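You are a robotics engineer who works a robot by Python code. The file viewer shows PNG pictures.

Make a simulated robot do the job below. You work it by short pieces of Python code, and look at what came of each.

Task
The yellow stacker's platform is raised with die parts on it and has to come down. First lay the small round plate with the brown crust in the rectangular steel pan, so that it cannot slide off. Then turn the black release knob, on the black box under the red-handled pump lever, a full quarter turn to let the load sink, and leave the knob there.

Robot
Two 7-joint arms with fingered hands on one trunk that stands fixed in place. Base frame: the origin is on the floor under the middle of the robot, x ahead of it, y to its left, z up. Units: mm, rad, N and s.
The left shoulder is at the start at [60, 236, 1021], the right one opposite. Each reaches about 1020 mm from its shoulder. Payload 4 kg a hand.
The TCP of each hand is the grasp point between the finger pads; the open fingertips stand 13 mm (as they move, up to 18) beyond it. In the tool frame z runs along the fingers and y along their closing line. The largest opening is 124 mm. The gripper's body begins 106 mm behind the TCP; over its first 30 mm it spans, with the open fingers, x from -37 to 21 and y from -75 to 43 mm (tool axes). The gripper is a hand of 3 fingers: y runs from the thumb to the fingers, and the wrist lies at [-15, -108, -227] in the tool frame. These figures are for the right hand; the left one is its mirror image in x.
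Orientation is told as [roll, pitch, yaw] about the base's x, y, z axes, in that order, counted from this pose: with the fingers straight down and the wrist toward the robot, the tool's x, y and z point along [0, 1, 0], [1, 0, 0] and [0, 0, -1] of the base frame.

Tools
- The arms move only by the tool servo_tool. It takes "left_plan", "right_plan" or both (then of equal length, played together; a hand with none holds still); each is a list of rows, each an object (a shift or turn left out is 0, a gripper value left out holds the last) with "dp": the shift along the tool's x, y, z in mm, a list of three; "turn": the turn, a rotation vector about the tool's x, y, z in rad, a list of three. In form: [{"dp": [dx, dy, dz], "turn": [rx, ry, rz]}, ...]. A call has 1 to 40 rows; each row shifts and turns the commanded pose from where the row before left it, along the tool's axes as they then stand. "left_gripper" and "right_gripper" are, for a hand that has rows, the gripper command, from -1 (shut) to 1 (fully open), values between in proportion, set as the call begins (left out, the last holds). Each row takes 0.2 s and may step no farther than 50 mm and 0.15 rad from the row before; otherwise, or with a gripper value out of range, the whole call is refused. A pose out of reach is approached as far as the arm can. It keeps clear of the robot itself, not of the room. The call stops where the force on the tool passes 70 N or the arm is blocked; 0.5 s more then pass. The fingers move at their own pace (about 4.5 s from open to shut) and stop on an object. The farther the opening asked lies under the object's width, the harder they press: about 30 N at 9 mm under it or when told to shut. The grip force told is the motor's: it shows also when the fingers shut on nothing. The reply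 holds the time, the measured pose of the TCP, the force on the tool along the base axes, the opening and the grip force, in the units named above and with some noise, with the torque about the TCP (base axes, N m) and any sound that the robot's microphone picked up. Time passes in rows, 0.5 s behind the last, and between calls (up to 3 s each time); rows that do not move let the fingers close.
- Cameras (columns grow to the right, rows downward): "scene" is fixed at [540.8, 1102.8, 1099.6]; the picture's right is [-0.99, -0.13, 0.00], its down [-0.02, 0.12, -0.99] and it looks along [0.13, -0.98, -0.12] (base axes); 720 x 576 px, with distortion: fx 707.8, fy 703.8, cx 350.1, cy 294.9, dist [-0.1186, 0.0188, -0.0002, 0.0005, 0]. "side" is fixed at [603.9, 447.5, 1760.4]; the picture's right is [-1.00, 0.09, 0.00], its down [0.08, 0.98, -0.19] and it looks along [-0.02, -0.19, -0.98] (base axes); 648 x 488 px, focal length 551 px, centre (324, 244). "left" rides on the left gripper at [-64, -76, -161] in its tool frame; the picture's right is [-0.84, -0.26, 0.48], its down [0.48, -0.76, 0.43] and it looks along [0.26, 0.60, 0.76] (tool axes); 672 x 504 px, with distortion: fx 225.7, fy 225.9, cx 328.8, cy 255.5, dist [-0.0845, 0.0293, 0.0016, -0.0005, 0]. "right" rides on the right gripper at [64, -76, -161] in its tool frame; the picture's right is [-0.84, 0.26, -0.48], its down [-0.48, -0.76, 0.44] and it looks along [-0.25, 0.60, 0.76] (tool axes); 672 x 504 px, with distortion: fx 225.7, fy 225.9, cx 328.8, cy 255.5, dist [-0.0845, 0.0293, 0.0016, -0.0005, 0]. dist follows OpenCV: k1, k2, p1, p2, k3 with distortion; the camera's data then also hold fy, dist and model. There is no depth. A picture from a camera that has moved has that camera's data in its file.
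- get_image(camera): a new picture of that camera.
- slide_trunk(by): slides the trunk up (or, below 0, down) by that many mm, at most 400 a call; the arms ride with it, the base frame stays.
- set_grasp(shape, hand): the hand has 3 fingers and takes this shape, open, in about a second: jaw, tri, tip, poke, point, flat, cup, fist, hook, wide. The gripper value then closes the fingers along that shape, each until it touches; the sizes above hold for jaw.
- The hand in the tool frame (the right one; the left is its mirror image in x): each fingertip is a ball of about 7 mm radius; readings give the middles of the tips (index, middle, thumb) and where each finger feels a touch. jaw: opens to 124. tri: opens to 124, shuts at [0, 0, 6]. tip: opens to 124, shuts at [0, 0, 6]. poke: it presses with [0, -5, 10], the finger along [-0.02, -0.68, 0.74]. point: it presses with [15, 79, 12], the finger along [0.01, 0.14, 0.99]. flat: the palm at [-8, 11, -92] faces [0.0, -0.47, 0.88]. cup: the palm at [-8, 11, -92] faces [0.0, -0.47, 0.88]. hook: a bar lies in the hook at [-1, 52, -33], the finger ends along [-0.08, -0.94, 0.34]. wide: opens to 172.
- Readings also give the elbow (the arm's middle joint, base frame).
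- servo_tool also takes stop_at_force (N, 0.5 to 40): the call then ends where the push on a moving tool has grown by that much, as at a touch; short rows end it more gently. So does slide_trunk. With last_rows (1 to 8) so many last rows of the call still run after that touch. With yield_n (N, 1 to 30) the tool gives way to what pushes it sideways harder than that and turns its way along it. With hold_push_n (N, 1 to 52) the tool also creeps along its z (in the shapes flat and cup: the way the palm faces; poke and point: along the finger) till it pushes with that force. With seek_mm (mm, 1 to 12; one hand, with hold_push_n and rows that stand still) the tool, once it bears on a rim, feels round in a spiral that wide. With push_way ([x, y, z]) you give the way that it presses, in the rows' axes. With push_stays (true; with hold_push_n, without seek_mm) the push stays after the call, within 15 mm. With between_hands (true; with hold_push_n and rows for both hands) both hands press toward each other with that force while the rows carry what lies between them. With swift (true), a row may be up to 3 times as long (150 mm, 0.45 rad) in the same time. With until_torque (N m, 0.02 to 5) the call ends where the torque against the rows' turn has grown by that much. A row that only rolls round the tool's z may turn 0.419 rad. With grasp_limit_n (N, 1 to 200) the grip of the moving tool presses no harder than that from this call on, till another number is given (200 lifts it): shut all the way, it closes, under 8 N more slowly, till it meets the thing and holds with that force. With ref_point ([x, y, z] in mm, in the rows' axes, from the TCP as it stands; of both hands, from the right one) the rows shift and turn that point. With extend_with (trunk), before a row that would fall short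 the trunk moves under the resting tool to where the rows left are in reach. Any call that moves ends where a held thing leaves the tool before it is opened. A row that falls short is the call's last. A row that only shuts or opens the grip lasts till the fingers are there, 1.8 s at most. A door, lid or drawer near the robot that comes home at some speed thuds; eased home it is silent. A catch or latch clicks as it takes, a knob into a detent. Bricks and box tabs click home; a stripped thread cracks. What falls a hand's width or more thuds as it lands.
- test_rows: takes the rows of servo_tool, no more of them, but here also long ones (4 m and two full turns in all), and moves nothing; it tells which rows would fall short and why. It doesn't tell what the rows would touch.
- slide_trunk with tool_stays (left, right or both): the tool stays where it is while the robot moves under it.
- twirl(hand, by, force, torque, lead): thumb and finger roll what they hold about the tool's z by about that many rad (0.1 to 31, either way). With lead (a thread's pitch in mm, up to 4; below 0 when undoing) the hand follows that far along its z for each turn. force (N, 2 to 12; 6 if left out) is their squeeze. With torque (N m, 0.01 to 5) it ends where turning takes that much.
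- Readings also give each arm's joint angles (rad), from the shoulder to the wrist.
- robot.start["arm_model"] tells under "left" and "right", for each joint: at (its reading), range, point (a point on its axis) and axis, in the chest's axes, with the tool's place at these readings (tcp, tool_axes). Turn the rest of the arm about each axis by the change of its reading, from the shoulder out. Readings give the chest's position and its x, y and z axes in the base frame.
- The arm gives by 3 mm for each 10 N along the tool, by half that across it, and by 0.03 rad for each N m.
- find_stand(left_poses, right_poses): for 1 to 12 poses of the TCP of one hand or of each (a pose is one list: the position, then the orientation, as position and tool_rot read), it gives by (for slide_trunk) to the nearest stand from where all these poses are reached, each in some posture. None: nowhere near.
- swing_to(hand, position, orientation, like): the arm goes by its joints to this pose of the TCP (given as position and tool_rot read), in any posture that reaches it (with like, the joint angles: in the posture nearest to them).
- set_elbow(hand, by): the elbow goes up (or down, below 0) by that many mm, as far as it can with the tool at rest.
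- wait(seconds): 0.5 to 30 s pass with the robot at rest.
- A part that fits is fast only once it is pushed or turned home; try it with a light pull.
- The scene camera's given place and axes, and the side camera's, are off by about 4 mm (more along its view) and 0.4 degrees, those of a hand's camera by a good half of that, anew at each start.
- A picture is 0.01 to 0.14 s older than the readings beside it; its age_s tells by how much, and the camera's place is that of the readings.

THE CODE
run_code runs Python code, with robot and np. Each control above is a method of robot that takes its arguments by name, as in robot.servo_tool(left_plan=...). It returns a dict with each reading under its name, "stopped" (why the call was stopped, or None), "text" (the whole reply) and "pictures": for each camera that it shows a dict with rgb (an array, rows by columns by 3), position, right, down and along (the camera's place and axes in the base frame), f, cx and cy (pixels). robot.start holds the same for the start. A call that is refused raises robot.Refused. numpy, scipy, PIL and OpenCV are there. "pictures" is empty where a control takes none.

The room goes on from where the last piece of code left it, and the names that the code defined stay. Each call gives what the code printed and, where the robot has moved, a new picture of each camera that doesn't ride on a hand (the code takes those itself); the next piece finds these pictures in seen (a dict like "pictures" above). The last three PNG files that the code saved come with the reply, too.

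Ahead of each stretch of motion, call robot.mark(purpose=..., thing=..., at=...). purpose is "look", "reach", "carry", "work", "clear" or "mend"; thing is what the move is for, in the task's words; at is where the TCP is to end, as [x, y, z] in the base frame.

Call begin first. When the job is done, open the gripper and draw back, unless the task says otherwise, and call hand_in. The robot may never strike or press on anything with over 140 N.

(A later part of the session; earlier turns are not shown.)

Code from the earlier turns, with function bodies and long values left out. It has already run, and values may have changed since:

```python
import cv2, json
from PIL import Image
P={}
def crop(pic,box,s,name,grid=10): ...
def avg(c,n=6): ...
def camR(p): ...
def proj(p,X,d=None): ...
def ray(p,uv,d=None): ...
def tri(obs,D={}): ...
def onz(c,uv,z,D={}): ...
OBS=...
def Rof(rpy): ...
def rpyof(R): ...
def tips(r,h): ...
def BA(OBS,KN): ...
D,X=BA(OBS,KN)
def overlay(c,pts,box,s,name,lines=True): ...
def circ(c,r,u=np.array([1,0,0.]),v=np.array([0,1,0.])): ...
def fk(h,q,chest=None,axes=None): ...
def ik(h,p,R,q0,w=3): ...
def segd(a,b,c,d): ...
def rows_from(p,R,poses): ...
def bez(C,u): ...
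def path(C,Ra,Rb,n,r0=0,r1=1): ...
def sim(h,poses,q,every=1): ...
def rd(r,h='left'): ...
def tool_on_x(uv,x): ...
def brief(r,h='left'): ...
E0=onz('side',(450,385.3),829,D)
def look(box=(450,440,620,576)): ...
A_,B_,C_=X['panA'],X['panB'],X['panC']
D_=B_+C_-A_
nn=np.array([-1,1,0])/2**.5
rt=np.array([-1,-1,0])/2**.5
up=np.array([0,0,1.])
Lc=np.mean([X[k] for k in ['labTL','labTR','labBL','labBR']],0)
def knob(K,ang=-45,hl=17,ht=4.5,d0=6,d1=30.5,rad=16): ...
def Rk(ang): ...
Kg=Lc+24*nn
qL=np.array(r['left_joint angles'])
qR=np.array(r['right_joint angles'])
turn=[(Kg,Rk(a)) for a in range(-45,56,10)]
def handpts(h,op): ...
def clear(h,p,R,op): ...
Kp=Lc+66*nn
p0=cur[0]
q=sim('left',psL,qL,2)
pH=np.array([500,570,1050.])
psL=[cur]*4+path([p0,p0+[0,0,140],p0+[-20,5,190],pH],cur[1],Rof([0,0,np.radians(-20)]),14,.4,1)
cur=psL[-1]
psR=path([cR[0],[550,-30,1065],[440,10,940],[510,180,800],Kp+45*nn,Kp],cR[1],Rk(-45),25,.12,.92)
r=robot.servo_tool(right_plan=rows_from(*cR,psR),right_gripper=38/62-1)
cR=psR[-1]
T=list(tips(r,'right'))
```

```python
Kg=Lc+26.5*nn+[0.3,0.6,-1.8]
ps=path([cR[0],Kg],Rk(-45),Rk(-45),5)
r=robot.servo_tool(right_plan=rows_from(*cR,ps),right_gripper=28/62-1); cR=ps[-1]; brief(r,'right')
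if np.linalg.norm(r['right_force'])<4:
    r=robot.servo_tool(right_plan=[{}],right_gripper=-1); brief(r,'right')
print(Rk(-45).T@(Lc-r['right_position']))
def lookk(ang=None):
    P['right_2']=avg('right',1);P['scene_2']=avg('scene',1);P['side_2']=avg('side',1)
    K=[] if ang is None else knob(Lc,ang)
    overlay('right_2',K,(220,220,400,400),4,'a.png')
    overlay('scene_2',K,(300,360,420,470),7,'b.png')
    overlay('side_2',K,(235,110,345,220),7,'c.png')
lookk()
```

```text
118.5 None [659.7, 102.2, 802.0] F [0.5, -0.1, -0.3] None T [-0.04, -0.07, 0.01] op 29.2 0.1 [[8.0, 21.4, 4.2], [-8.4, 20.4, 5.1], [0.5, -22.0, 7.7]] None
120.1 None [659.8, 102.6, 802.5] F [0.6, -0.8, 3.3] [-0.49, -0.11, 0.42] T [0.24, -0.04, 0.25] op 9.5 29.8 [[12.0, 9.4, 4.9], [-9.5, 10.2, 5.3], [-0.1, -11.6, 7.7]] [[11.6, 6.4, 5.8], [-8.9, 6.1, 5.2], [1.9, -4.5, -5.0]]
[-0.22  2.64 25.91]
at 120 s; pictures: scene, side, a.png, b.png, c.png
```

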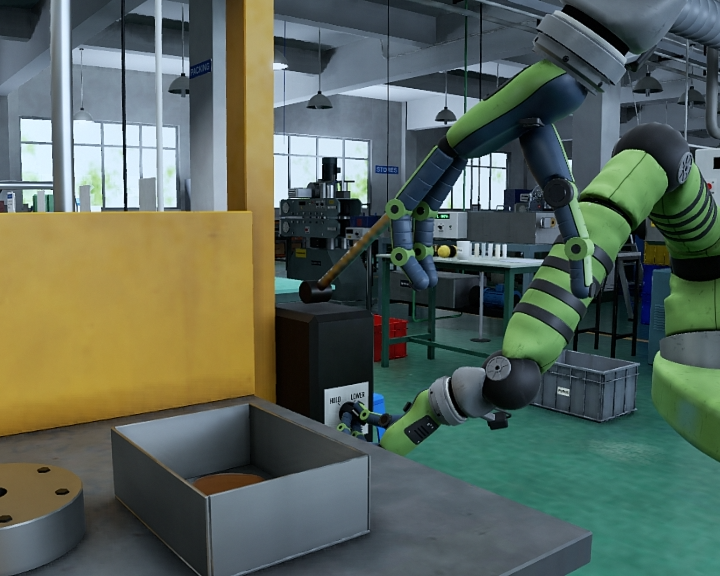

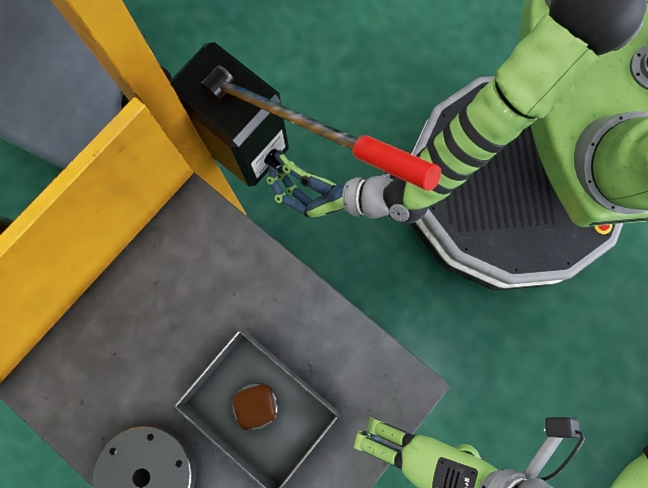

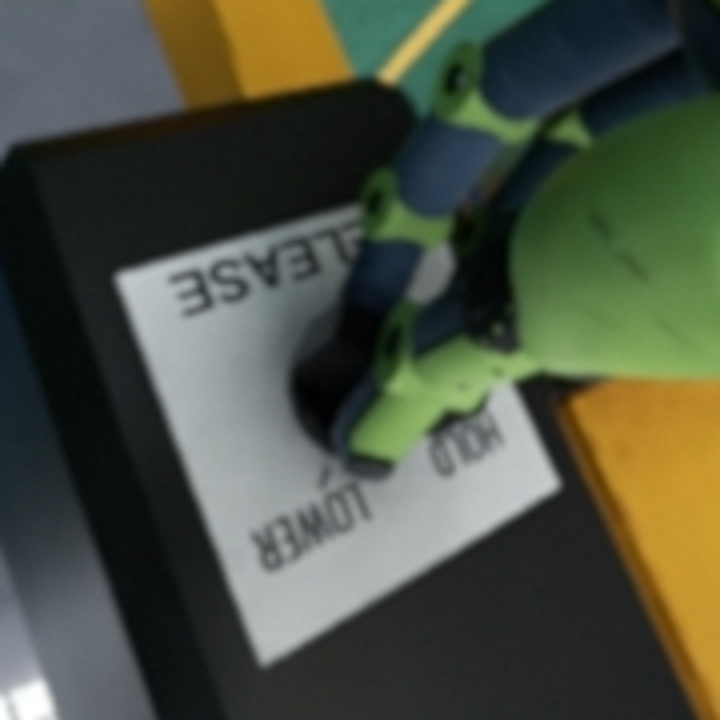

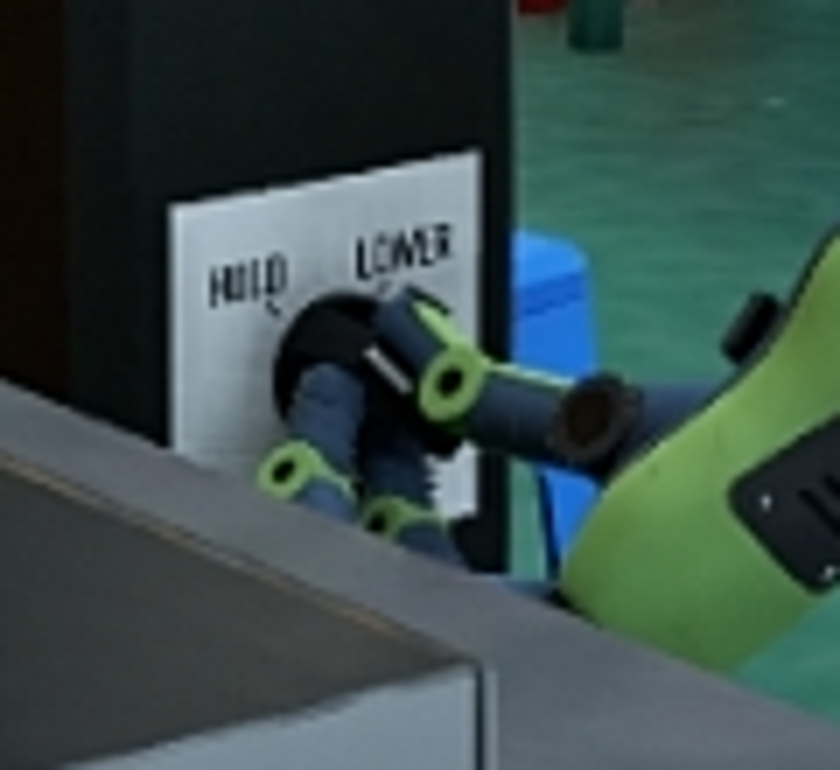

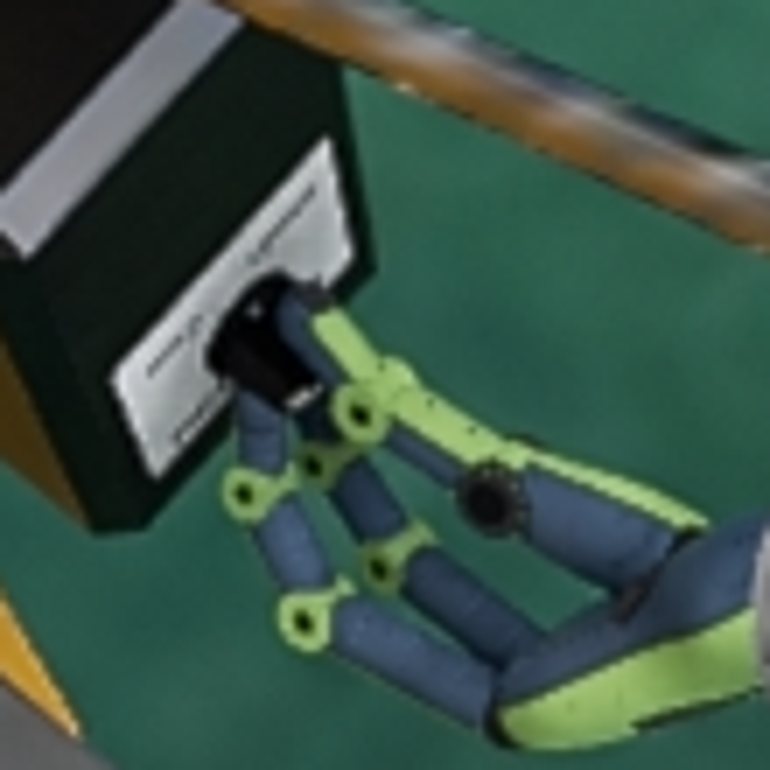

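```python
robot.mark(purpose='work',thing='black release knob',at=Kg.round().tolist())
steps=[4,7,9,9,9,9,9,9,8,7,5,4,3]
r=robot.servo_tool(right_plan=[dict(turn=[0,0,float(np.radians(s))]) for s in steps],ref_point=[0,1,0],until_torque=0.7); rd(r,'right')
def hang(r):
    y=-Rof(r['right_tool_rot'])[:,1]; return np.degrees(np.arctan2(-y@up,y@rt))
print('hand angle',hang(r),'Tz',-nn@r['right_wrist_torque'])
lookk()
```

```text
stopped None
t: 123.1
right_position: [659.6, 103.3, 798.8]
right_tool_rot: [-1.576, -0.813, 0.795]
right_force: [-4.4, -3.7, 4.8]
right_wrist_torque: [-0.12, -0.09, 0.29]
right_opening: 10.6
right_grasp_force: 29.8
right_shape: jaw
right_fingertips: [[8.0, 8.9, 4.9], [-8.0, 10.3, 4.0], [-0.1, -11.6, 7.7]]
right_touch: [[8.3, 6.0, 5.2], [-8.5, 5.5, 5.7], [1.9, -4.3, -4.4]]
right_joint angles: [-1.204, 1.803, -0.66, 1.368, -1.644, 1.47, 2.016]
right_elbow: [217.5, 130.0, 1023.3]
right joints allow a turn about the tool's z of: [1.047, -3.142]
trunk travel left (down, up): [-384.0, 206.0]
chest position: [1.1, 2.2, 1020.7]
chest axes: [[1.0, 0.0, -0.001], [0.0, 1.0, -0.0019], [0.001, 0.0019, 1.0]]
heard: click
hand angle 46.58278735091336 Tz -0.021213203435596423
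at 124 s; pictures: scene, side, a.png, b.png, c.png
```

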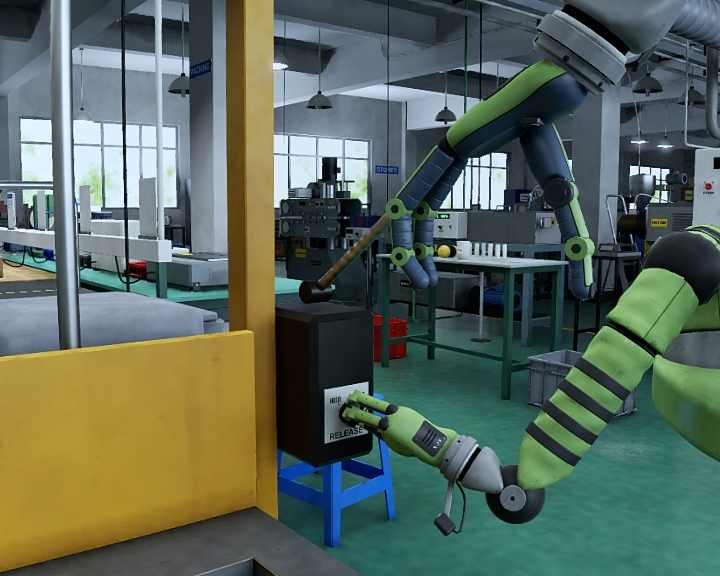

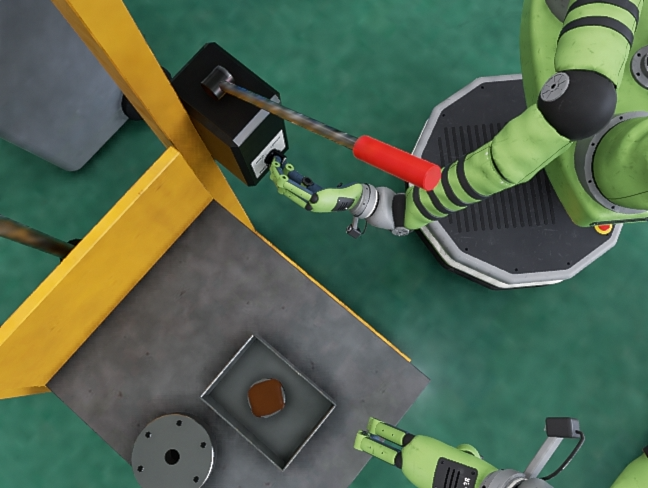

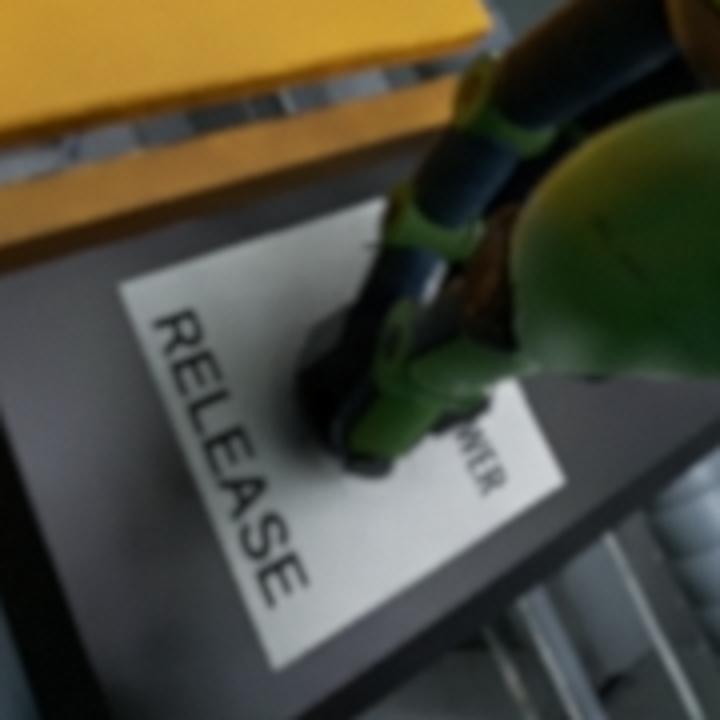

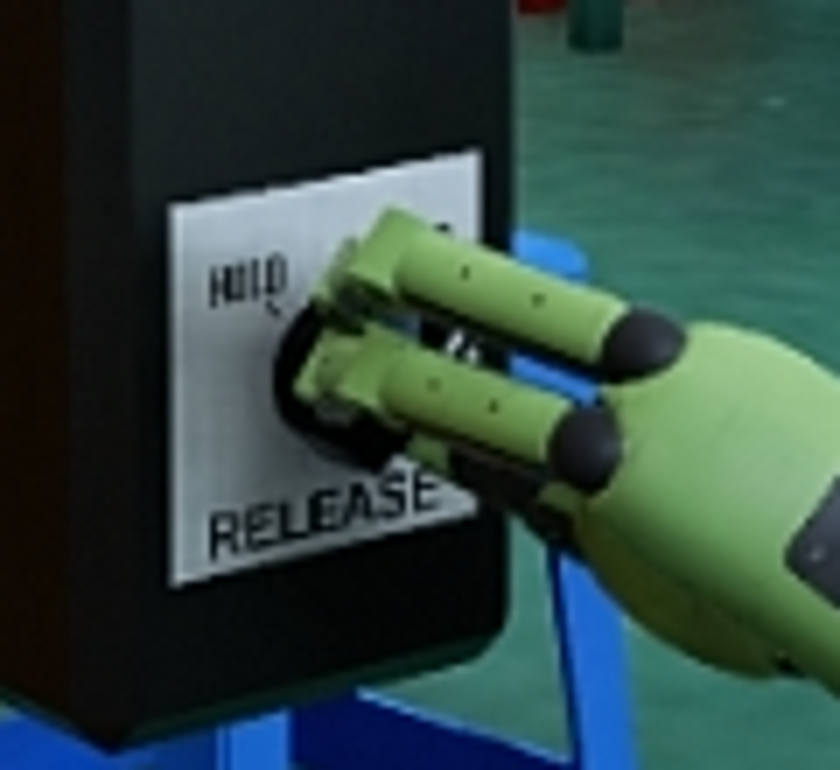

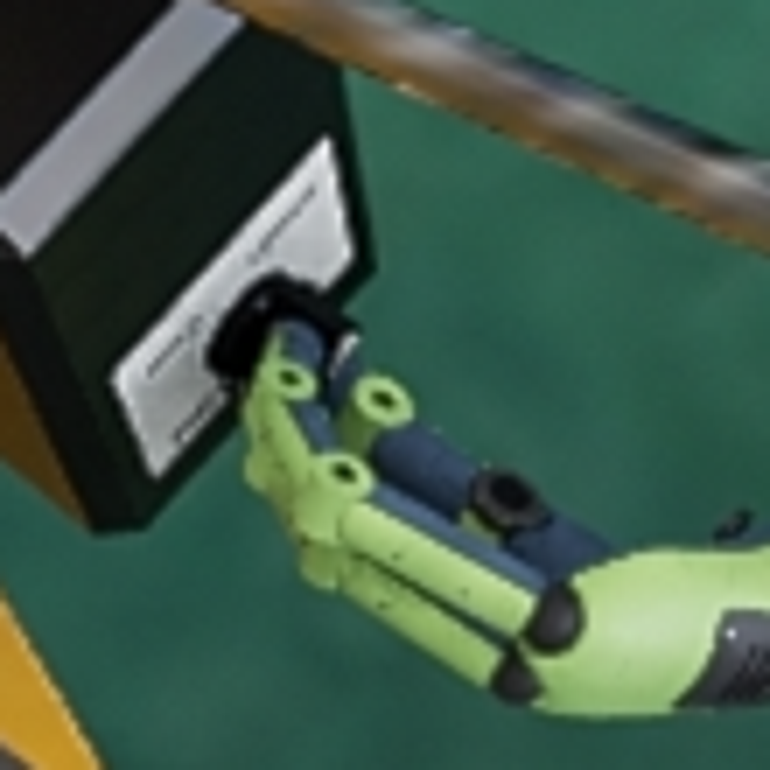

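```python
def markang(c,uv):
    o,v=ray(P[c],uv,D[c.split('_')[0]]); Q=o+v*((Lc+30.5*nn-o)@nn)/(v@nn)-Lc
    return np.degrees(np.arctan2(Q@rt,Q@up)).round(1),np.hypot(Q@rt,Q@up).round(1)
print('start',markang('side',OBS['mark']['side']),markang('scene',OBS['mark']['scene']))
print('now',markang('side_2',(283.8,159.8)))
for a in (30,35,40,45,50):
    Q=Lc+30.5*nn+10.5*(np.sin(np.radians(a))*rt+np.cos(np.radians(a))*up); print(a,proj(P['side'],Q,D['side']))
```

```text
start (np.float64(-38.5), np.float64(11.8)) (np.float64(-43.8), np.float64(11.0))
now (np.float64(44.9), np.float64(11.3))
30 [282.77 160.71]
35 [283.07 160.49]
40 [283.35 160.3 ]
45 [283.62 160.14]
50 [283.87 160.02]
at 124 s; pictures: none, as the robot has not moved
```

```python
r=robot.servo_tool(right_plan=[dict(turn=[0,0,float(np.radians(1.7))])]*3,ref_point=[0,1,0],until_torque=0.12); brief(r,'right')
print('hand angle',hang(r),'Tz',-nn@r['right_wrist_torque'],r.get('heard'))
lookk(45)
```

```text
127.1 stopped in row 3 (right hand): the torque grew by the amount asked; the commanded pose is now the measured one [657.7, 103.7, 799.7] F [-2.7, -1.7, 1.5] None T [-0.18, -0.03, 0.22] op 7.3 30.4 [[11.1, 8.9, 4.6], [-10.2, 10.3, 5.1], [1.6, -11.4, 8.3]] [[10.3, 4.9, 3.9], [-9.2, 7.7, 5.0], [3.1, -4.5, -4.5]]
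hand angle 48.82391315627677 Tz -0.10606601717798213 None
at 127 s; pictures: scene, side, a.png, b.png, c.png
```

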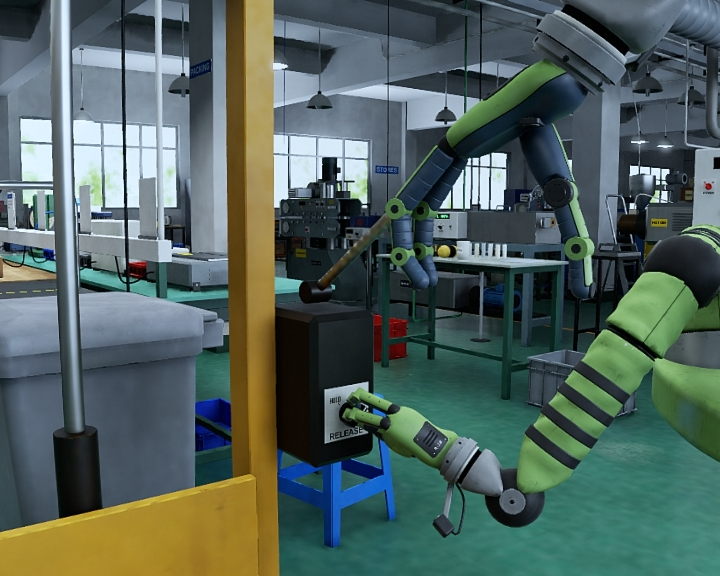

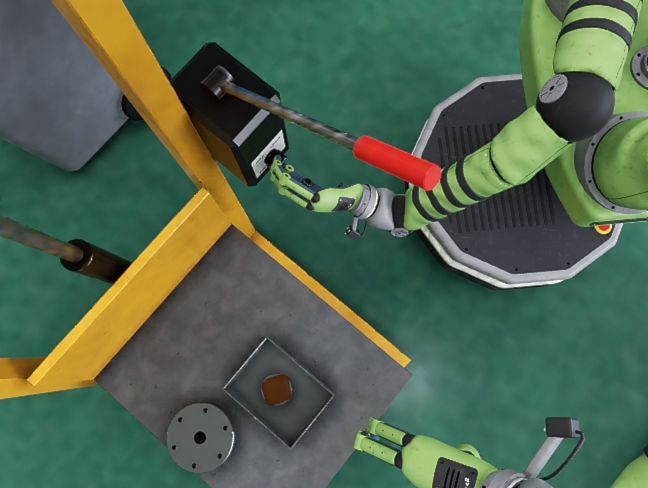

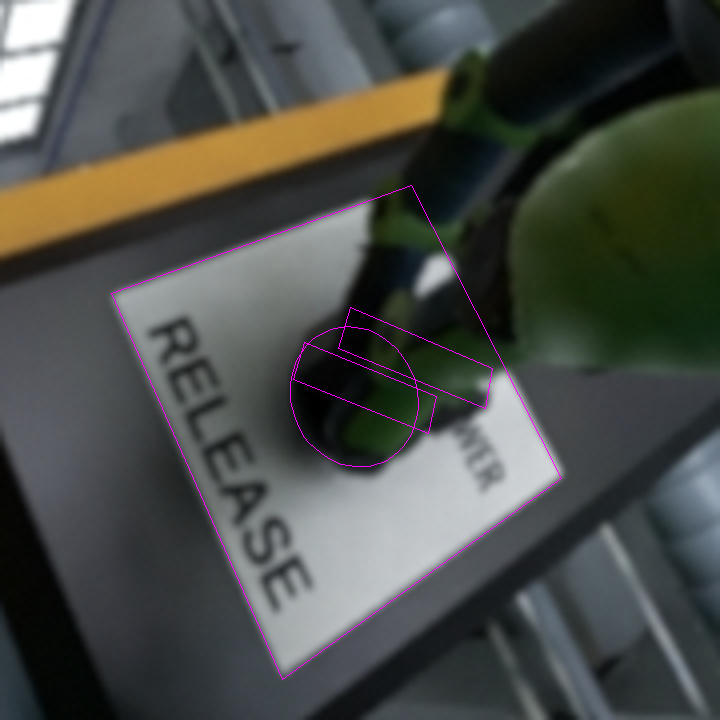

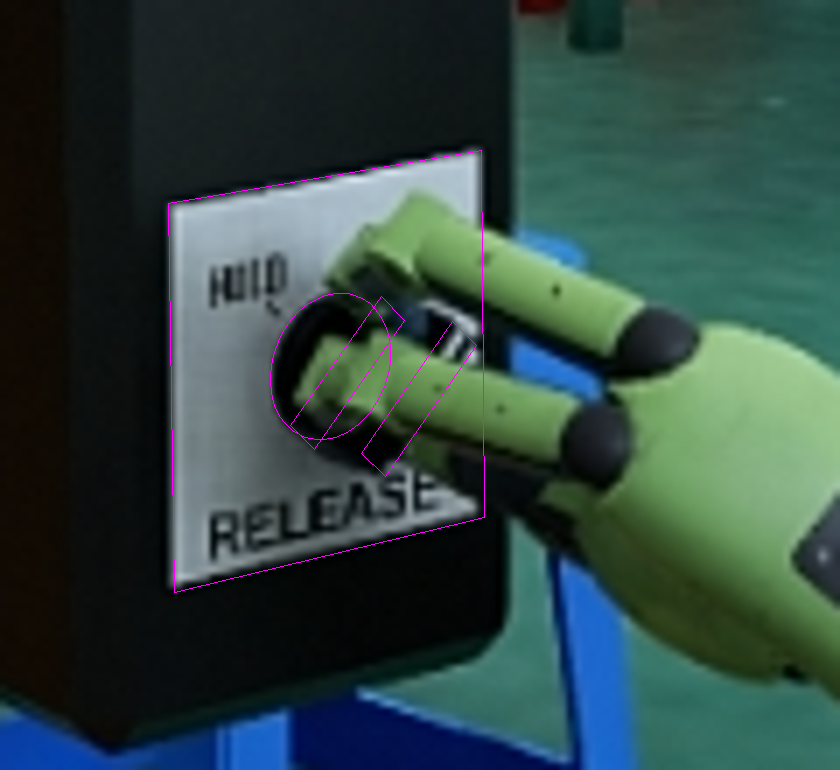

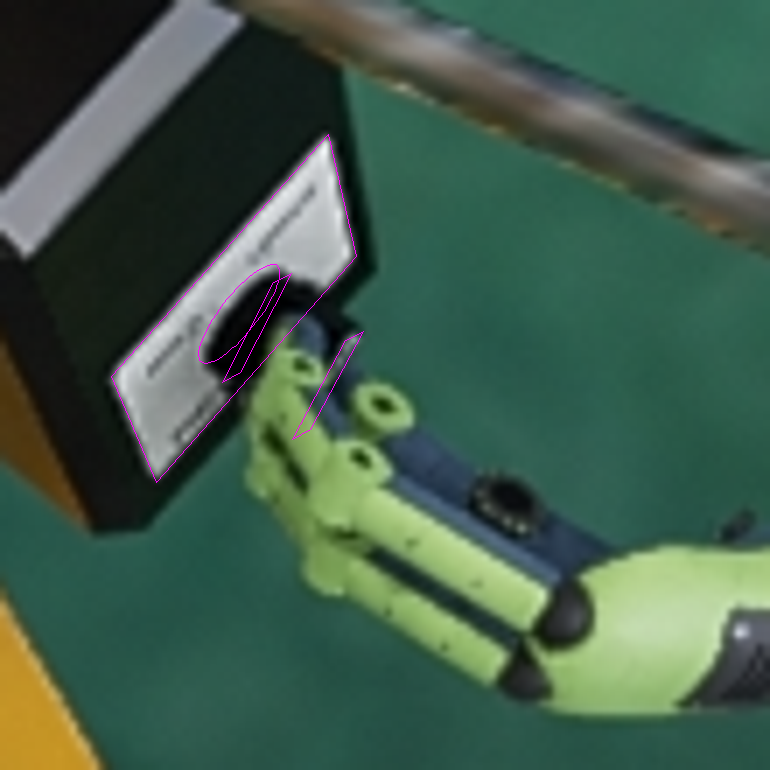

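```python
cR=(np.array(r['right_position']),Rof(r['right_tool_rot']))
pe=cR[0]+120*nn+[0,0,30]
ps=[cR]*4+path([cR[0],cR[0]+80*nn,pe],cR[1],Rk(5),11,.3,1)
t=robot.test_rows(right_plan=rows_from(*cR,ps))['text'];print(t,max(np.linalg.norm(w['turn']) for w in rows_from(*cR,ps)))
sim('right',ps,np.array(r['right_joint angles']),3)
if 'every row' in t:
    robot.mark(purpose='clear',thing='black release knob',at=pe.round().tolist())
    r=robot.servo_tool(right_plan=rows_from(*cR,ps),right_gripper=1); cR=ps[-1]; rd(r,'right')
    lookk(45)
```

```text
every row is in reach
right fingertips at the last pose, as now bent (base frame): [[586.0, 193.0, 820.0], [586.0, 193.0, 840.0], [572.0, 175.0, 826.0]] 0.12890983688617644
[658. 104. 800.] [-1.21  1.82 -0.66  1.36 -1.63  1.49  2.04] e0.0 el [ 218.  132. 1020.] wr [438. 203. 726.] lever 208
[658. 104. 800.] [-1.21  1.82 -0.66  1.36 -1.63  1.49  2.04] e0.0 el [ 218.  132. 1020.] wr [438. 203. 726.] lever 208
[634. 127. 801.] [-1.25  1.81 -0.63  1.35 -1.61  1.52  2.  ] e0.0 el [ 203.  139. 1023.] wr [415. 226. 728.] lever 224
[603. 158. 809.] [-1.33  1.72 -0.56  1.45 -1.65  1.41  1.76] e0.0 el [ 175.  146. 1063.] wr [372. 246. 763.] lever 242
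[580. 181. 823.] [-1.36  1.59 -0.5   1.53 -1.67  1.25  1.42] e0.0 el [ 161.  140. 1115.] wr [343. 264. 813.] lever 249
[573. 189. 830.] [-1.37  1.53 -0.47  1.55 -1.66  1.2   1.27] e0.0 el [ 159.  135. 1135.] wr [336. 272. 835.] lever 249
stopped None
t: 132.4
right_position: [574.9, 190.4, 829.6]
right_tool_rot: [-1.565, -0.088, 0.784]
right_force: [-0.5, 0.3, -0.5]
right_wrist_torque: [0.0, -0.01, 0.02]
right_opening: 119.2
right_grasp_force: 0.0
right_shape: jaw
right_fingertips: [[8.2, 69.5, 5.1], [-8.2, 68.5, 4.6], [0.1, -68.7, 2.0]]
right_joint angles: [-1.363, 1.532, -0.471, 1.539, -1.658, 1.19, 1.272]
right_elbow: [161.3, 134.4, 1136.1]
right joints allow a turn about the tool's z of: [0.349, -2.269]
trunk travel left (down, up): [-384.0, 206.0]
chest position: [1.3, 2.5, 1020.7]
chest axes: [[1.0, 0.0, -0.0012], [0.0, 1.0, -0.0022], [0.0012, 0.0022, 1.0]]
at 132 s; pictures: scene, side, a.png, b.png, c.png
```

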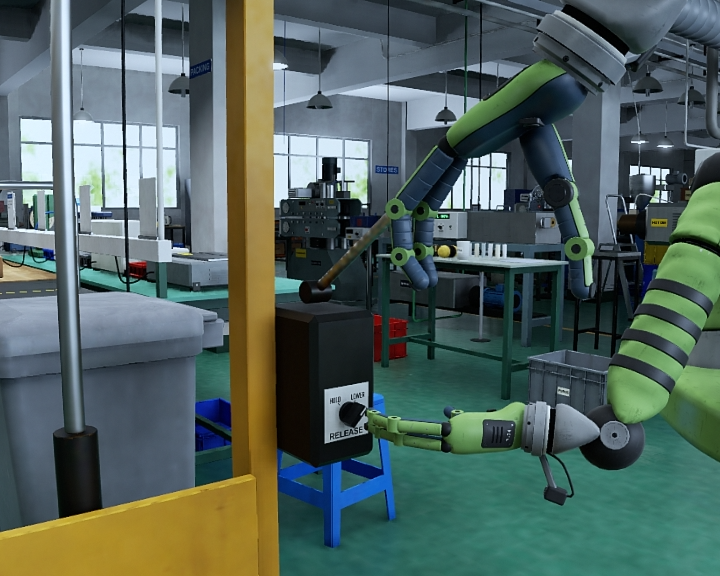

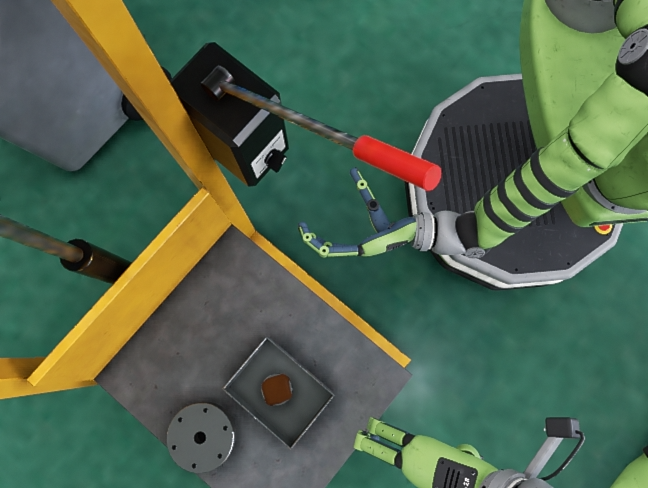

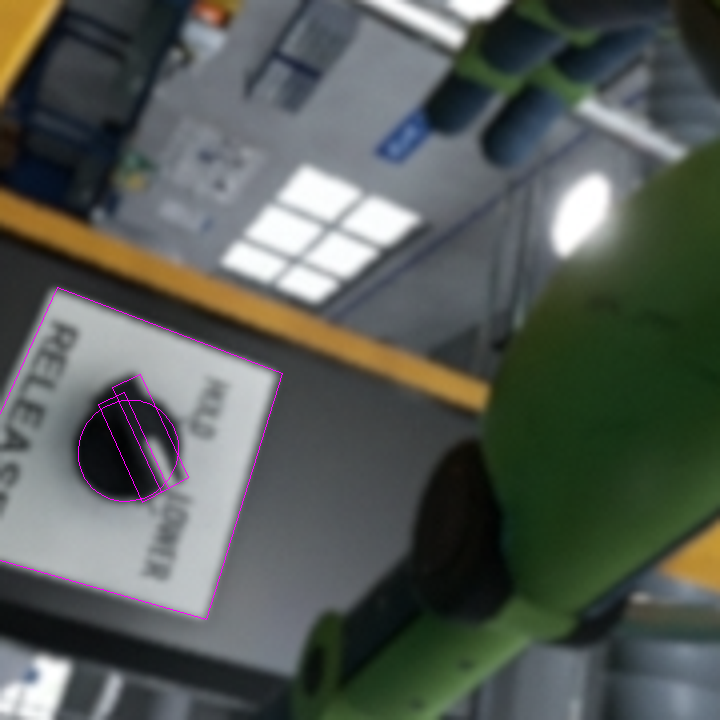

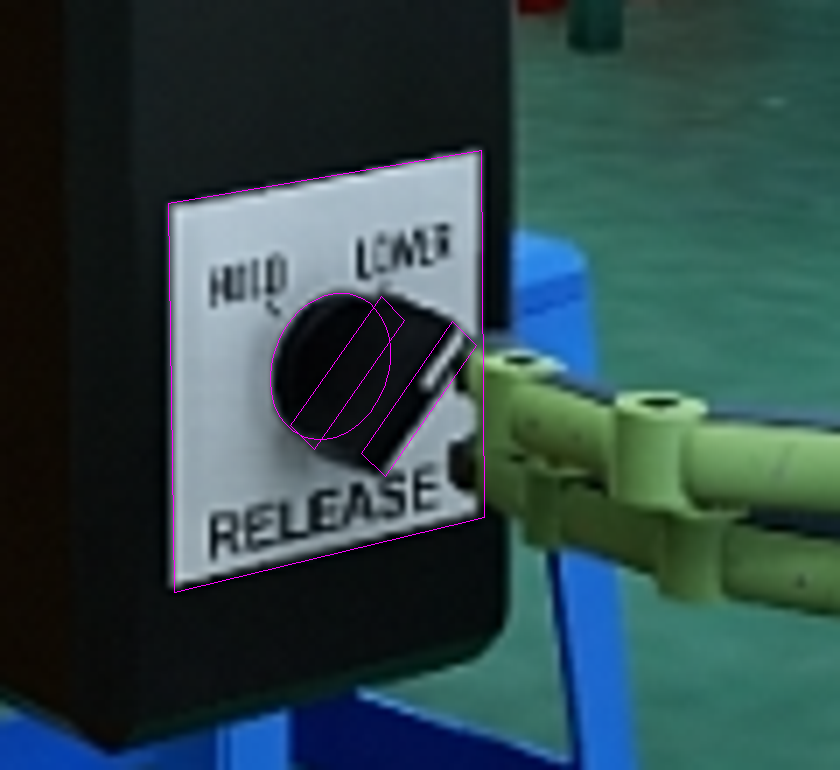

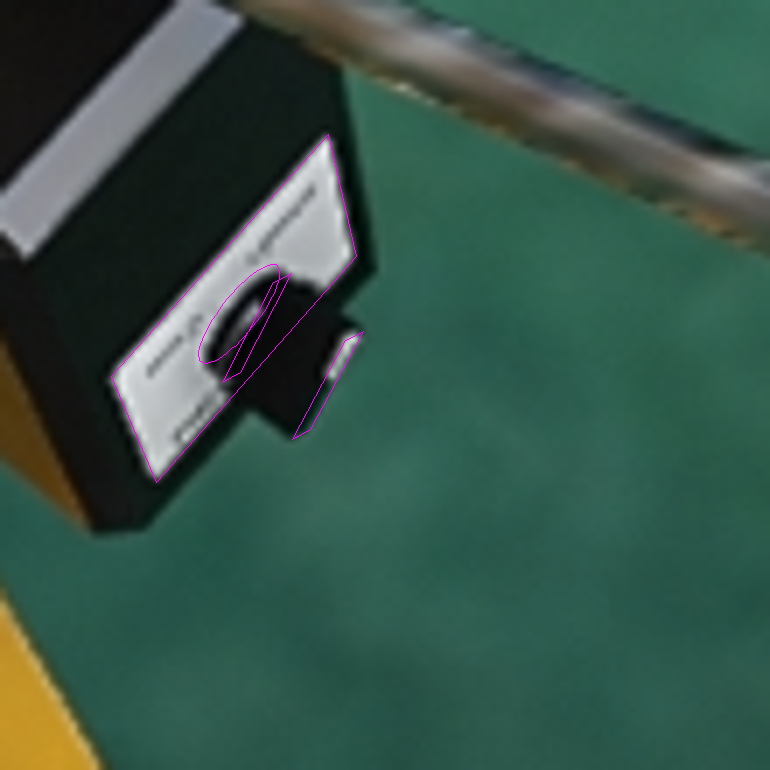

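```python
P['side_2']=avg('side',3);P['scene_2']=avg('scene',3)
o,v=ray(P['side_2'],(410.5,372),D['side']); zc=(o+v*(E0[0]-o[0])/v[0]); print('corner',zc,'sunk',829-zc[2])
print('pointer',markang('scene_2',(300+441/7-.5,360+362/7-.5)))
dz=np.array([0,0,829-zc[2]])
overlay('side_2',[np.array([A_,B_,D_,C_,A_])-dz],(150,310,420,488),4,'a.png')
```

```text
corner [409.29 515.15 404.26] sunk 424.74347382467704
pointer (np.float64(40.3), np.float64(9.0))
at 132 s; pictures: a.png
```

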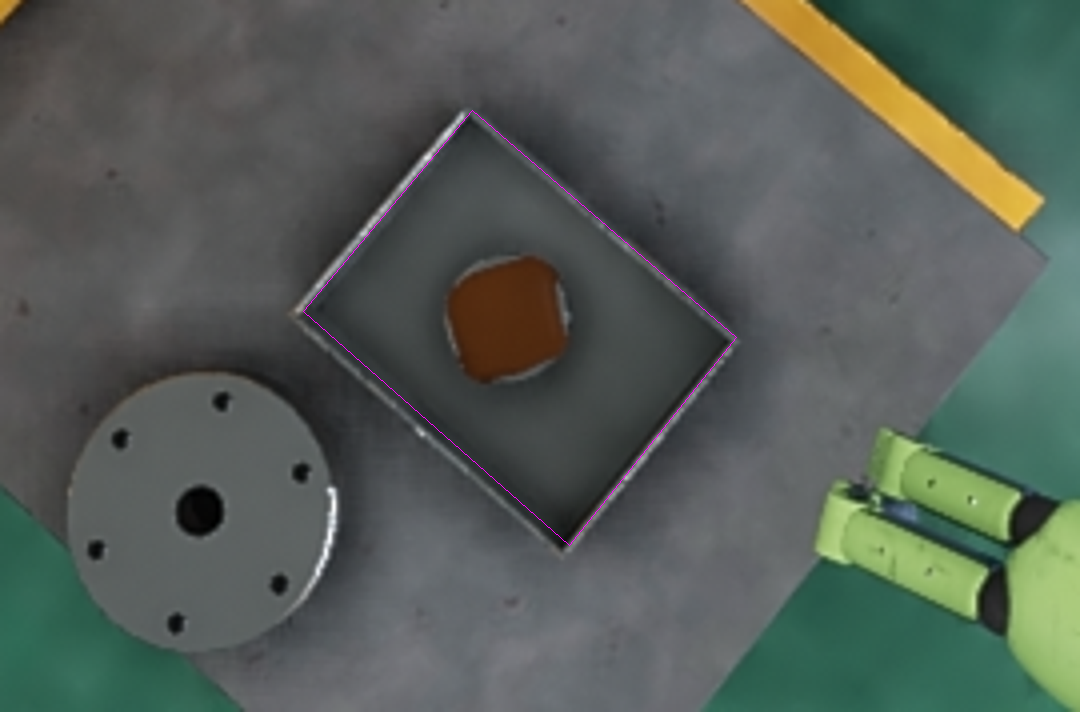

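```python
P['right_2']=avg('right',5);P['scene_2']=avg('scene',6)
def linedir(c,a0):
    gx,gy=np.meshgrid(np.arange(-20,20,.1),np.arange(20,-20,-.1))
    uv=proj(P[c],Lc+30.5*nn+gx.reshape(-1,1)*rt+gy.reshape(-1,1)*up,D[c.split('_')[0]]).astype(np.float32)
    im=cv2.remap(P[c]['rgb'],uv[:,0].reshape(gx.shape),uv[:,1].reshape(gx.shape),cv2.INTER_CUBIC).copy()
    a=np.radians(a0)
    for o in (-70,70):
        c0=np.array([200+o*np.cos(a),200+o*np.sin(a)]); d=180*np.array([np.sin(a),-np.cos(a)])
        cv2.line(im,tuple(int(x) for x in c0-d),tuple(int(x) for x in c0+d),(255,0,255),1)
    g=im[:,:,1].astype(float); al=gx*np.sin(a)+gy*np.cos(a); ac=gx*np.cos(a)-gy*np.sin(a)
    out=[]
    for s in (5,7,9,11,13):
        m=(abs(al-s)<1)&(abs(ac+.3)<3); w=np.clip(g-0.6*g[m].max(),0,None)*m; out.append((ac*w).sum()/w.sum())
    print(c,np.round(out,2),'angle',a0+np.degrees(np.polyfit([5,7,9,11,13],out,1)[0])); return im
Image.fromarray(np.hstack([linedir('scene',-45),linedir('scene_2',45),linedir('right_2',45)])).save('a.png')
```

```text
scene [-0.17 -0.21 -0.21 -0.21 -0.21] angle -45.20489224080052
scene_2 [-0.46 -0.58 -0.52 -0.44 -0.35] angle 46.04297751838401
right_2 [1.   0.96 0.95 1.01 1.03] angle 45.33409429999207
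at 132 s; pictures: a.png
```

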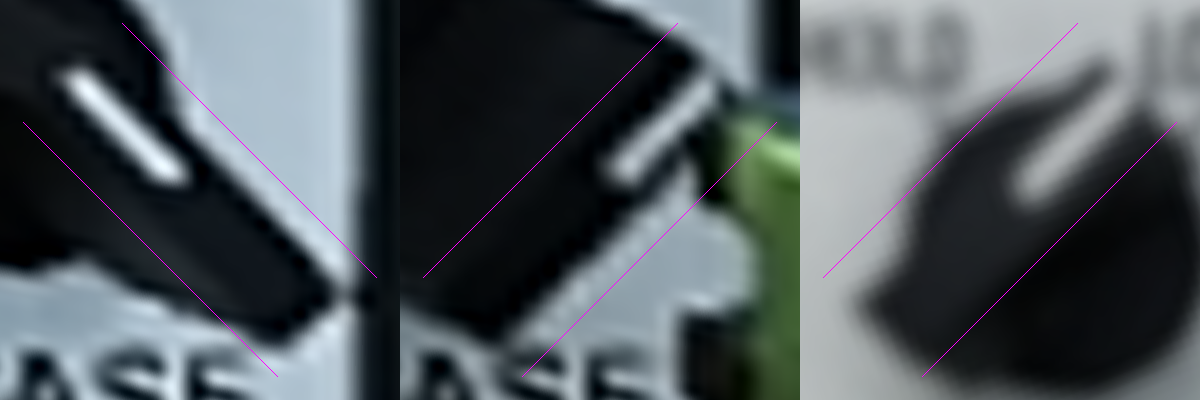

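Request:
hand_in()

```text
Handed in.
```

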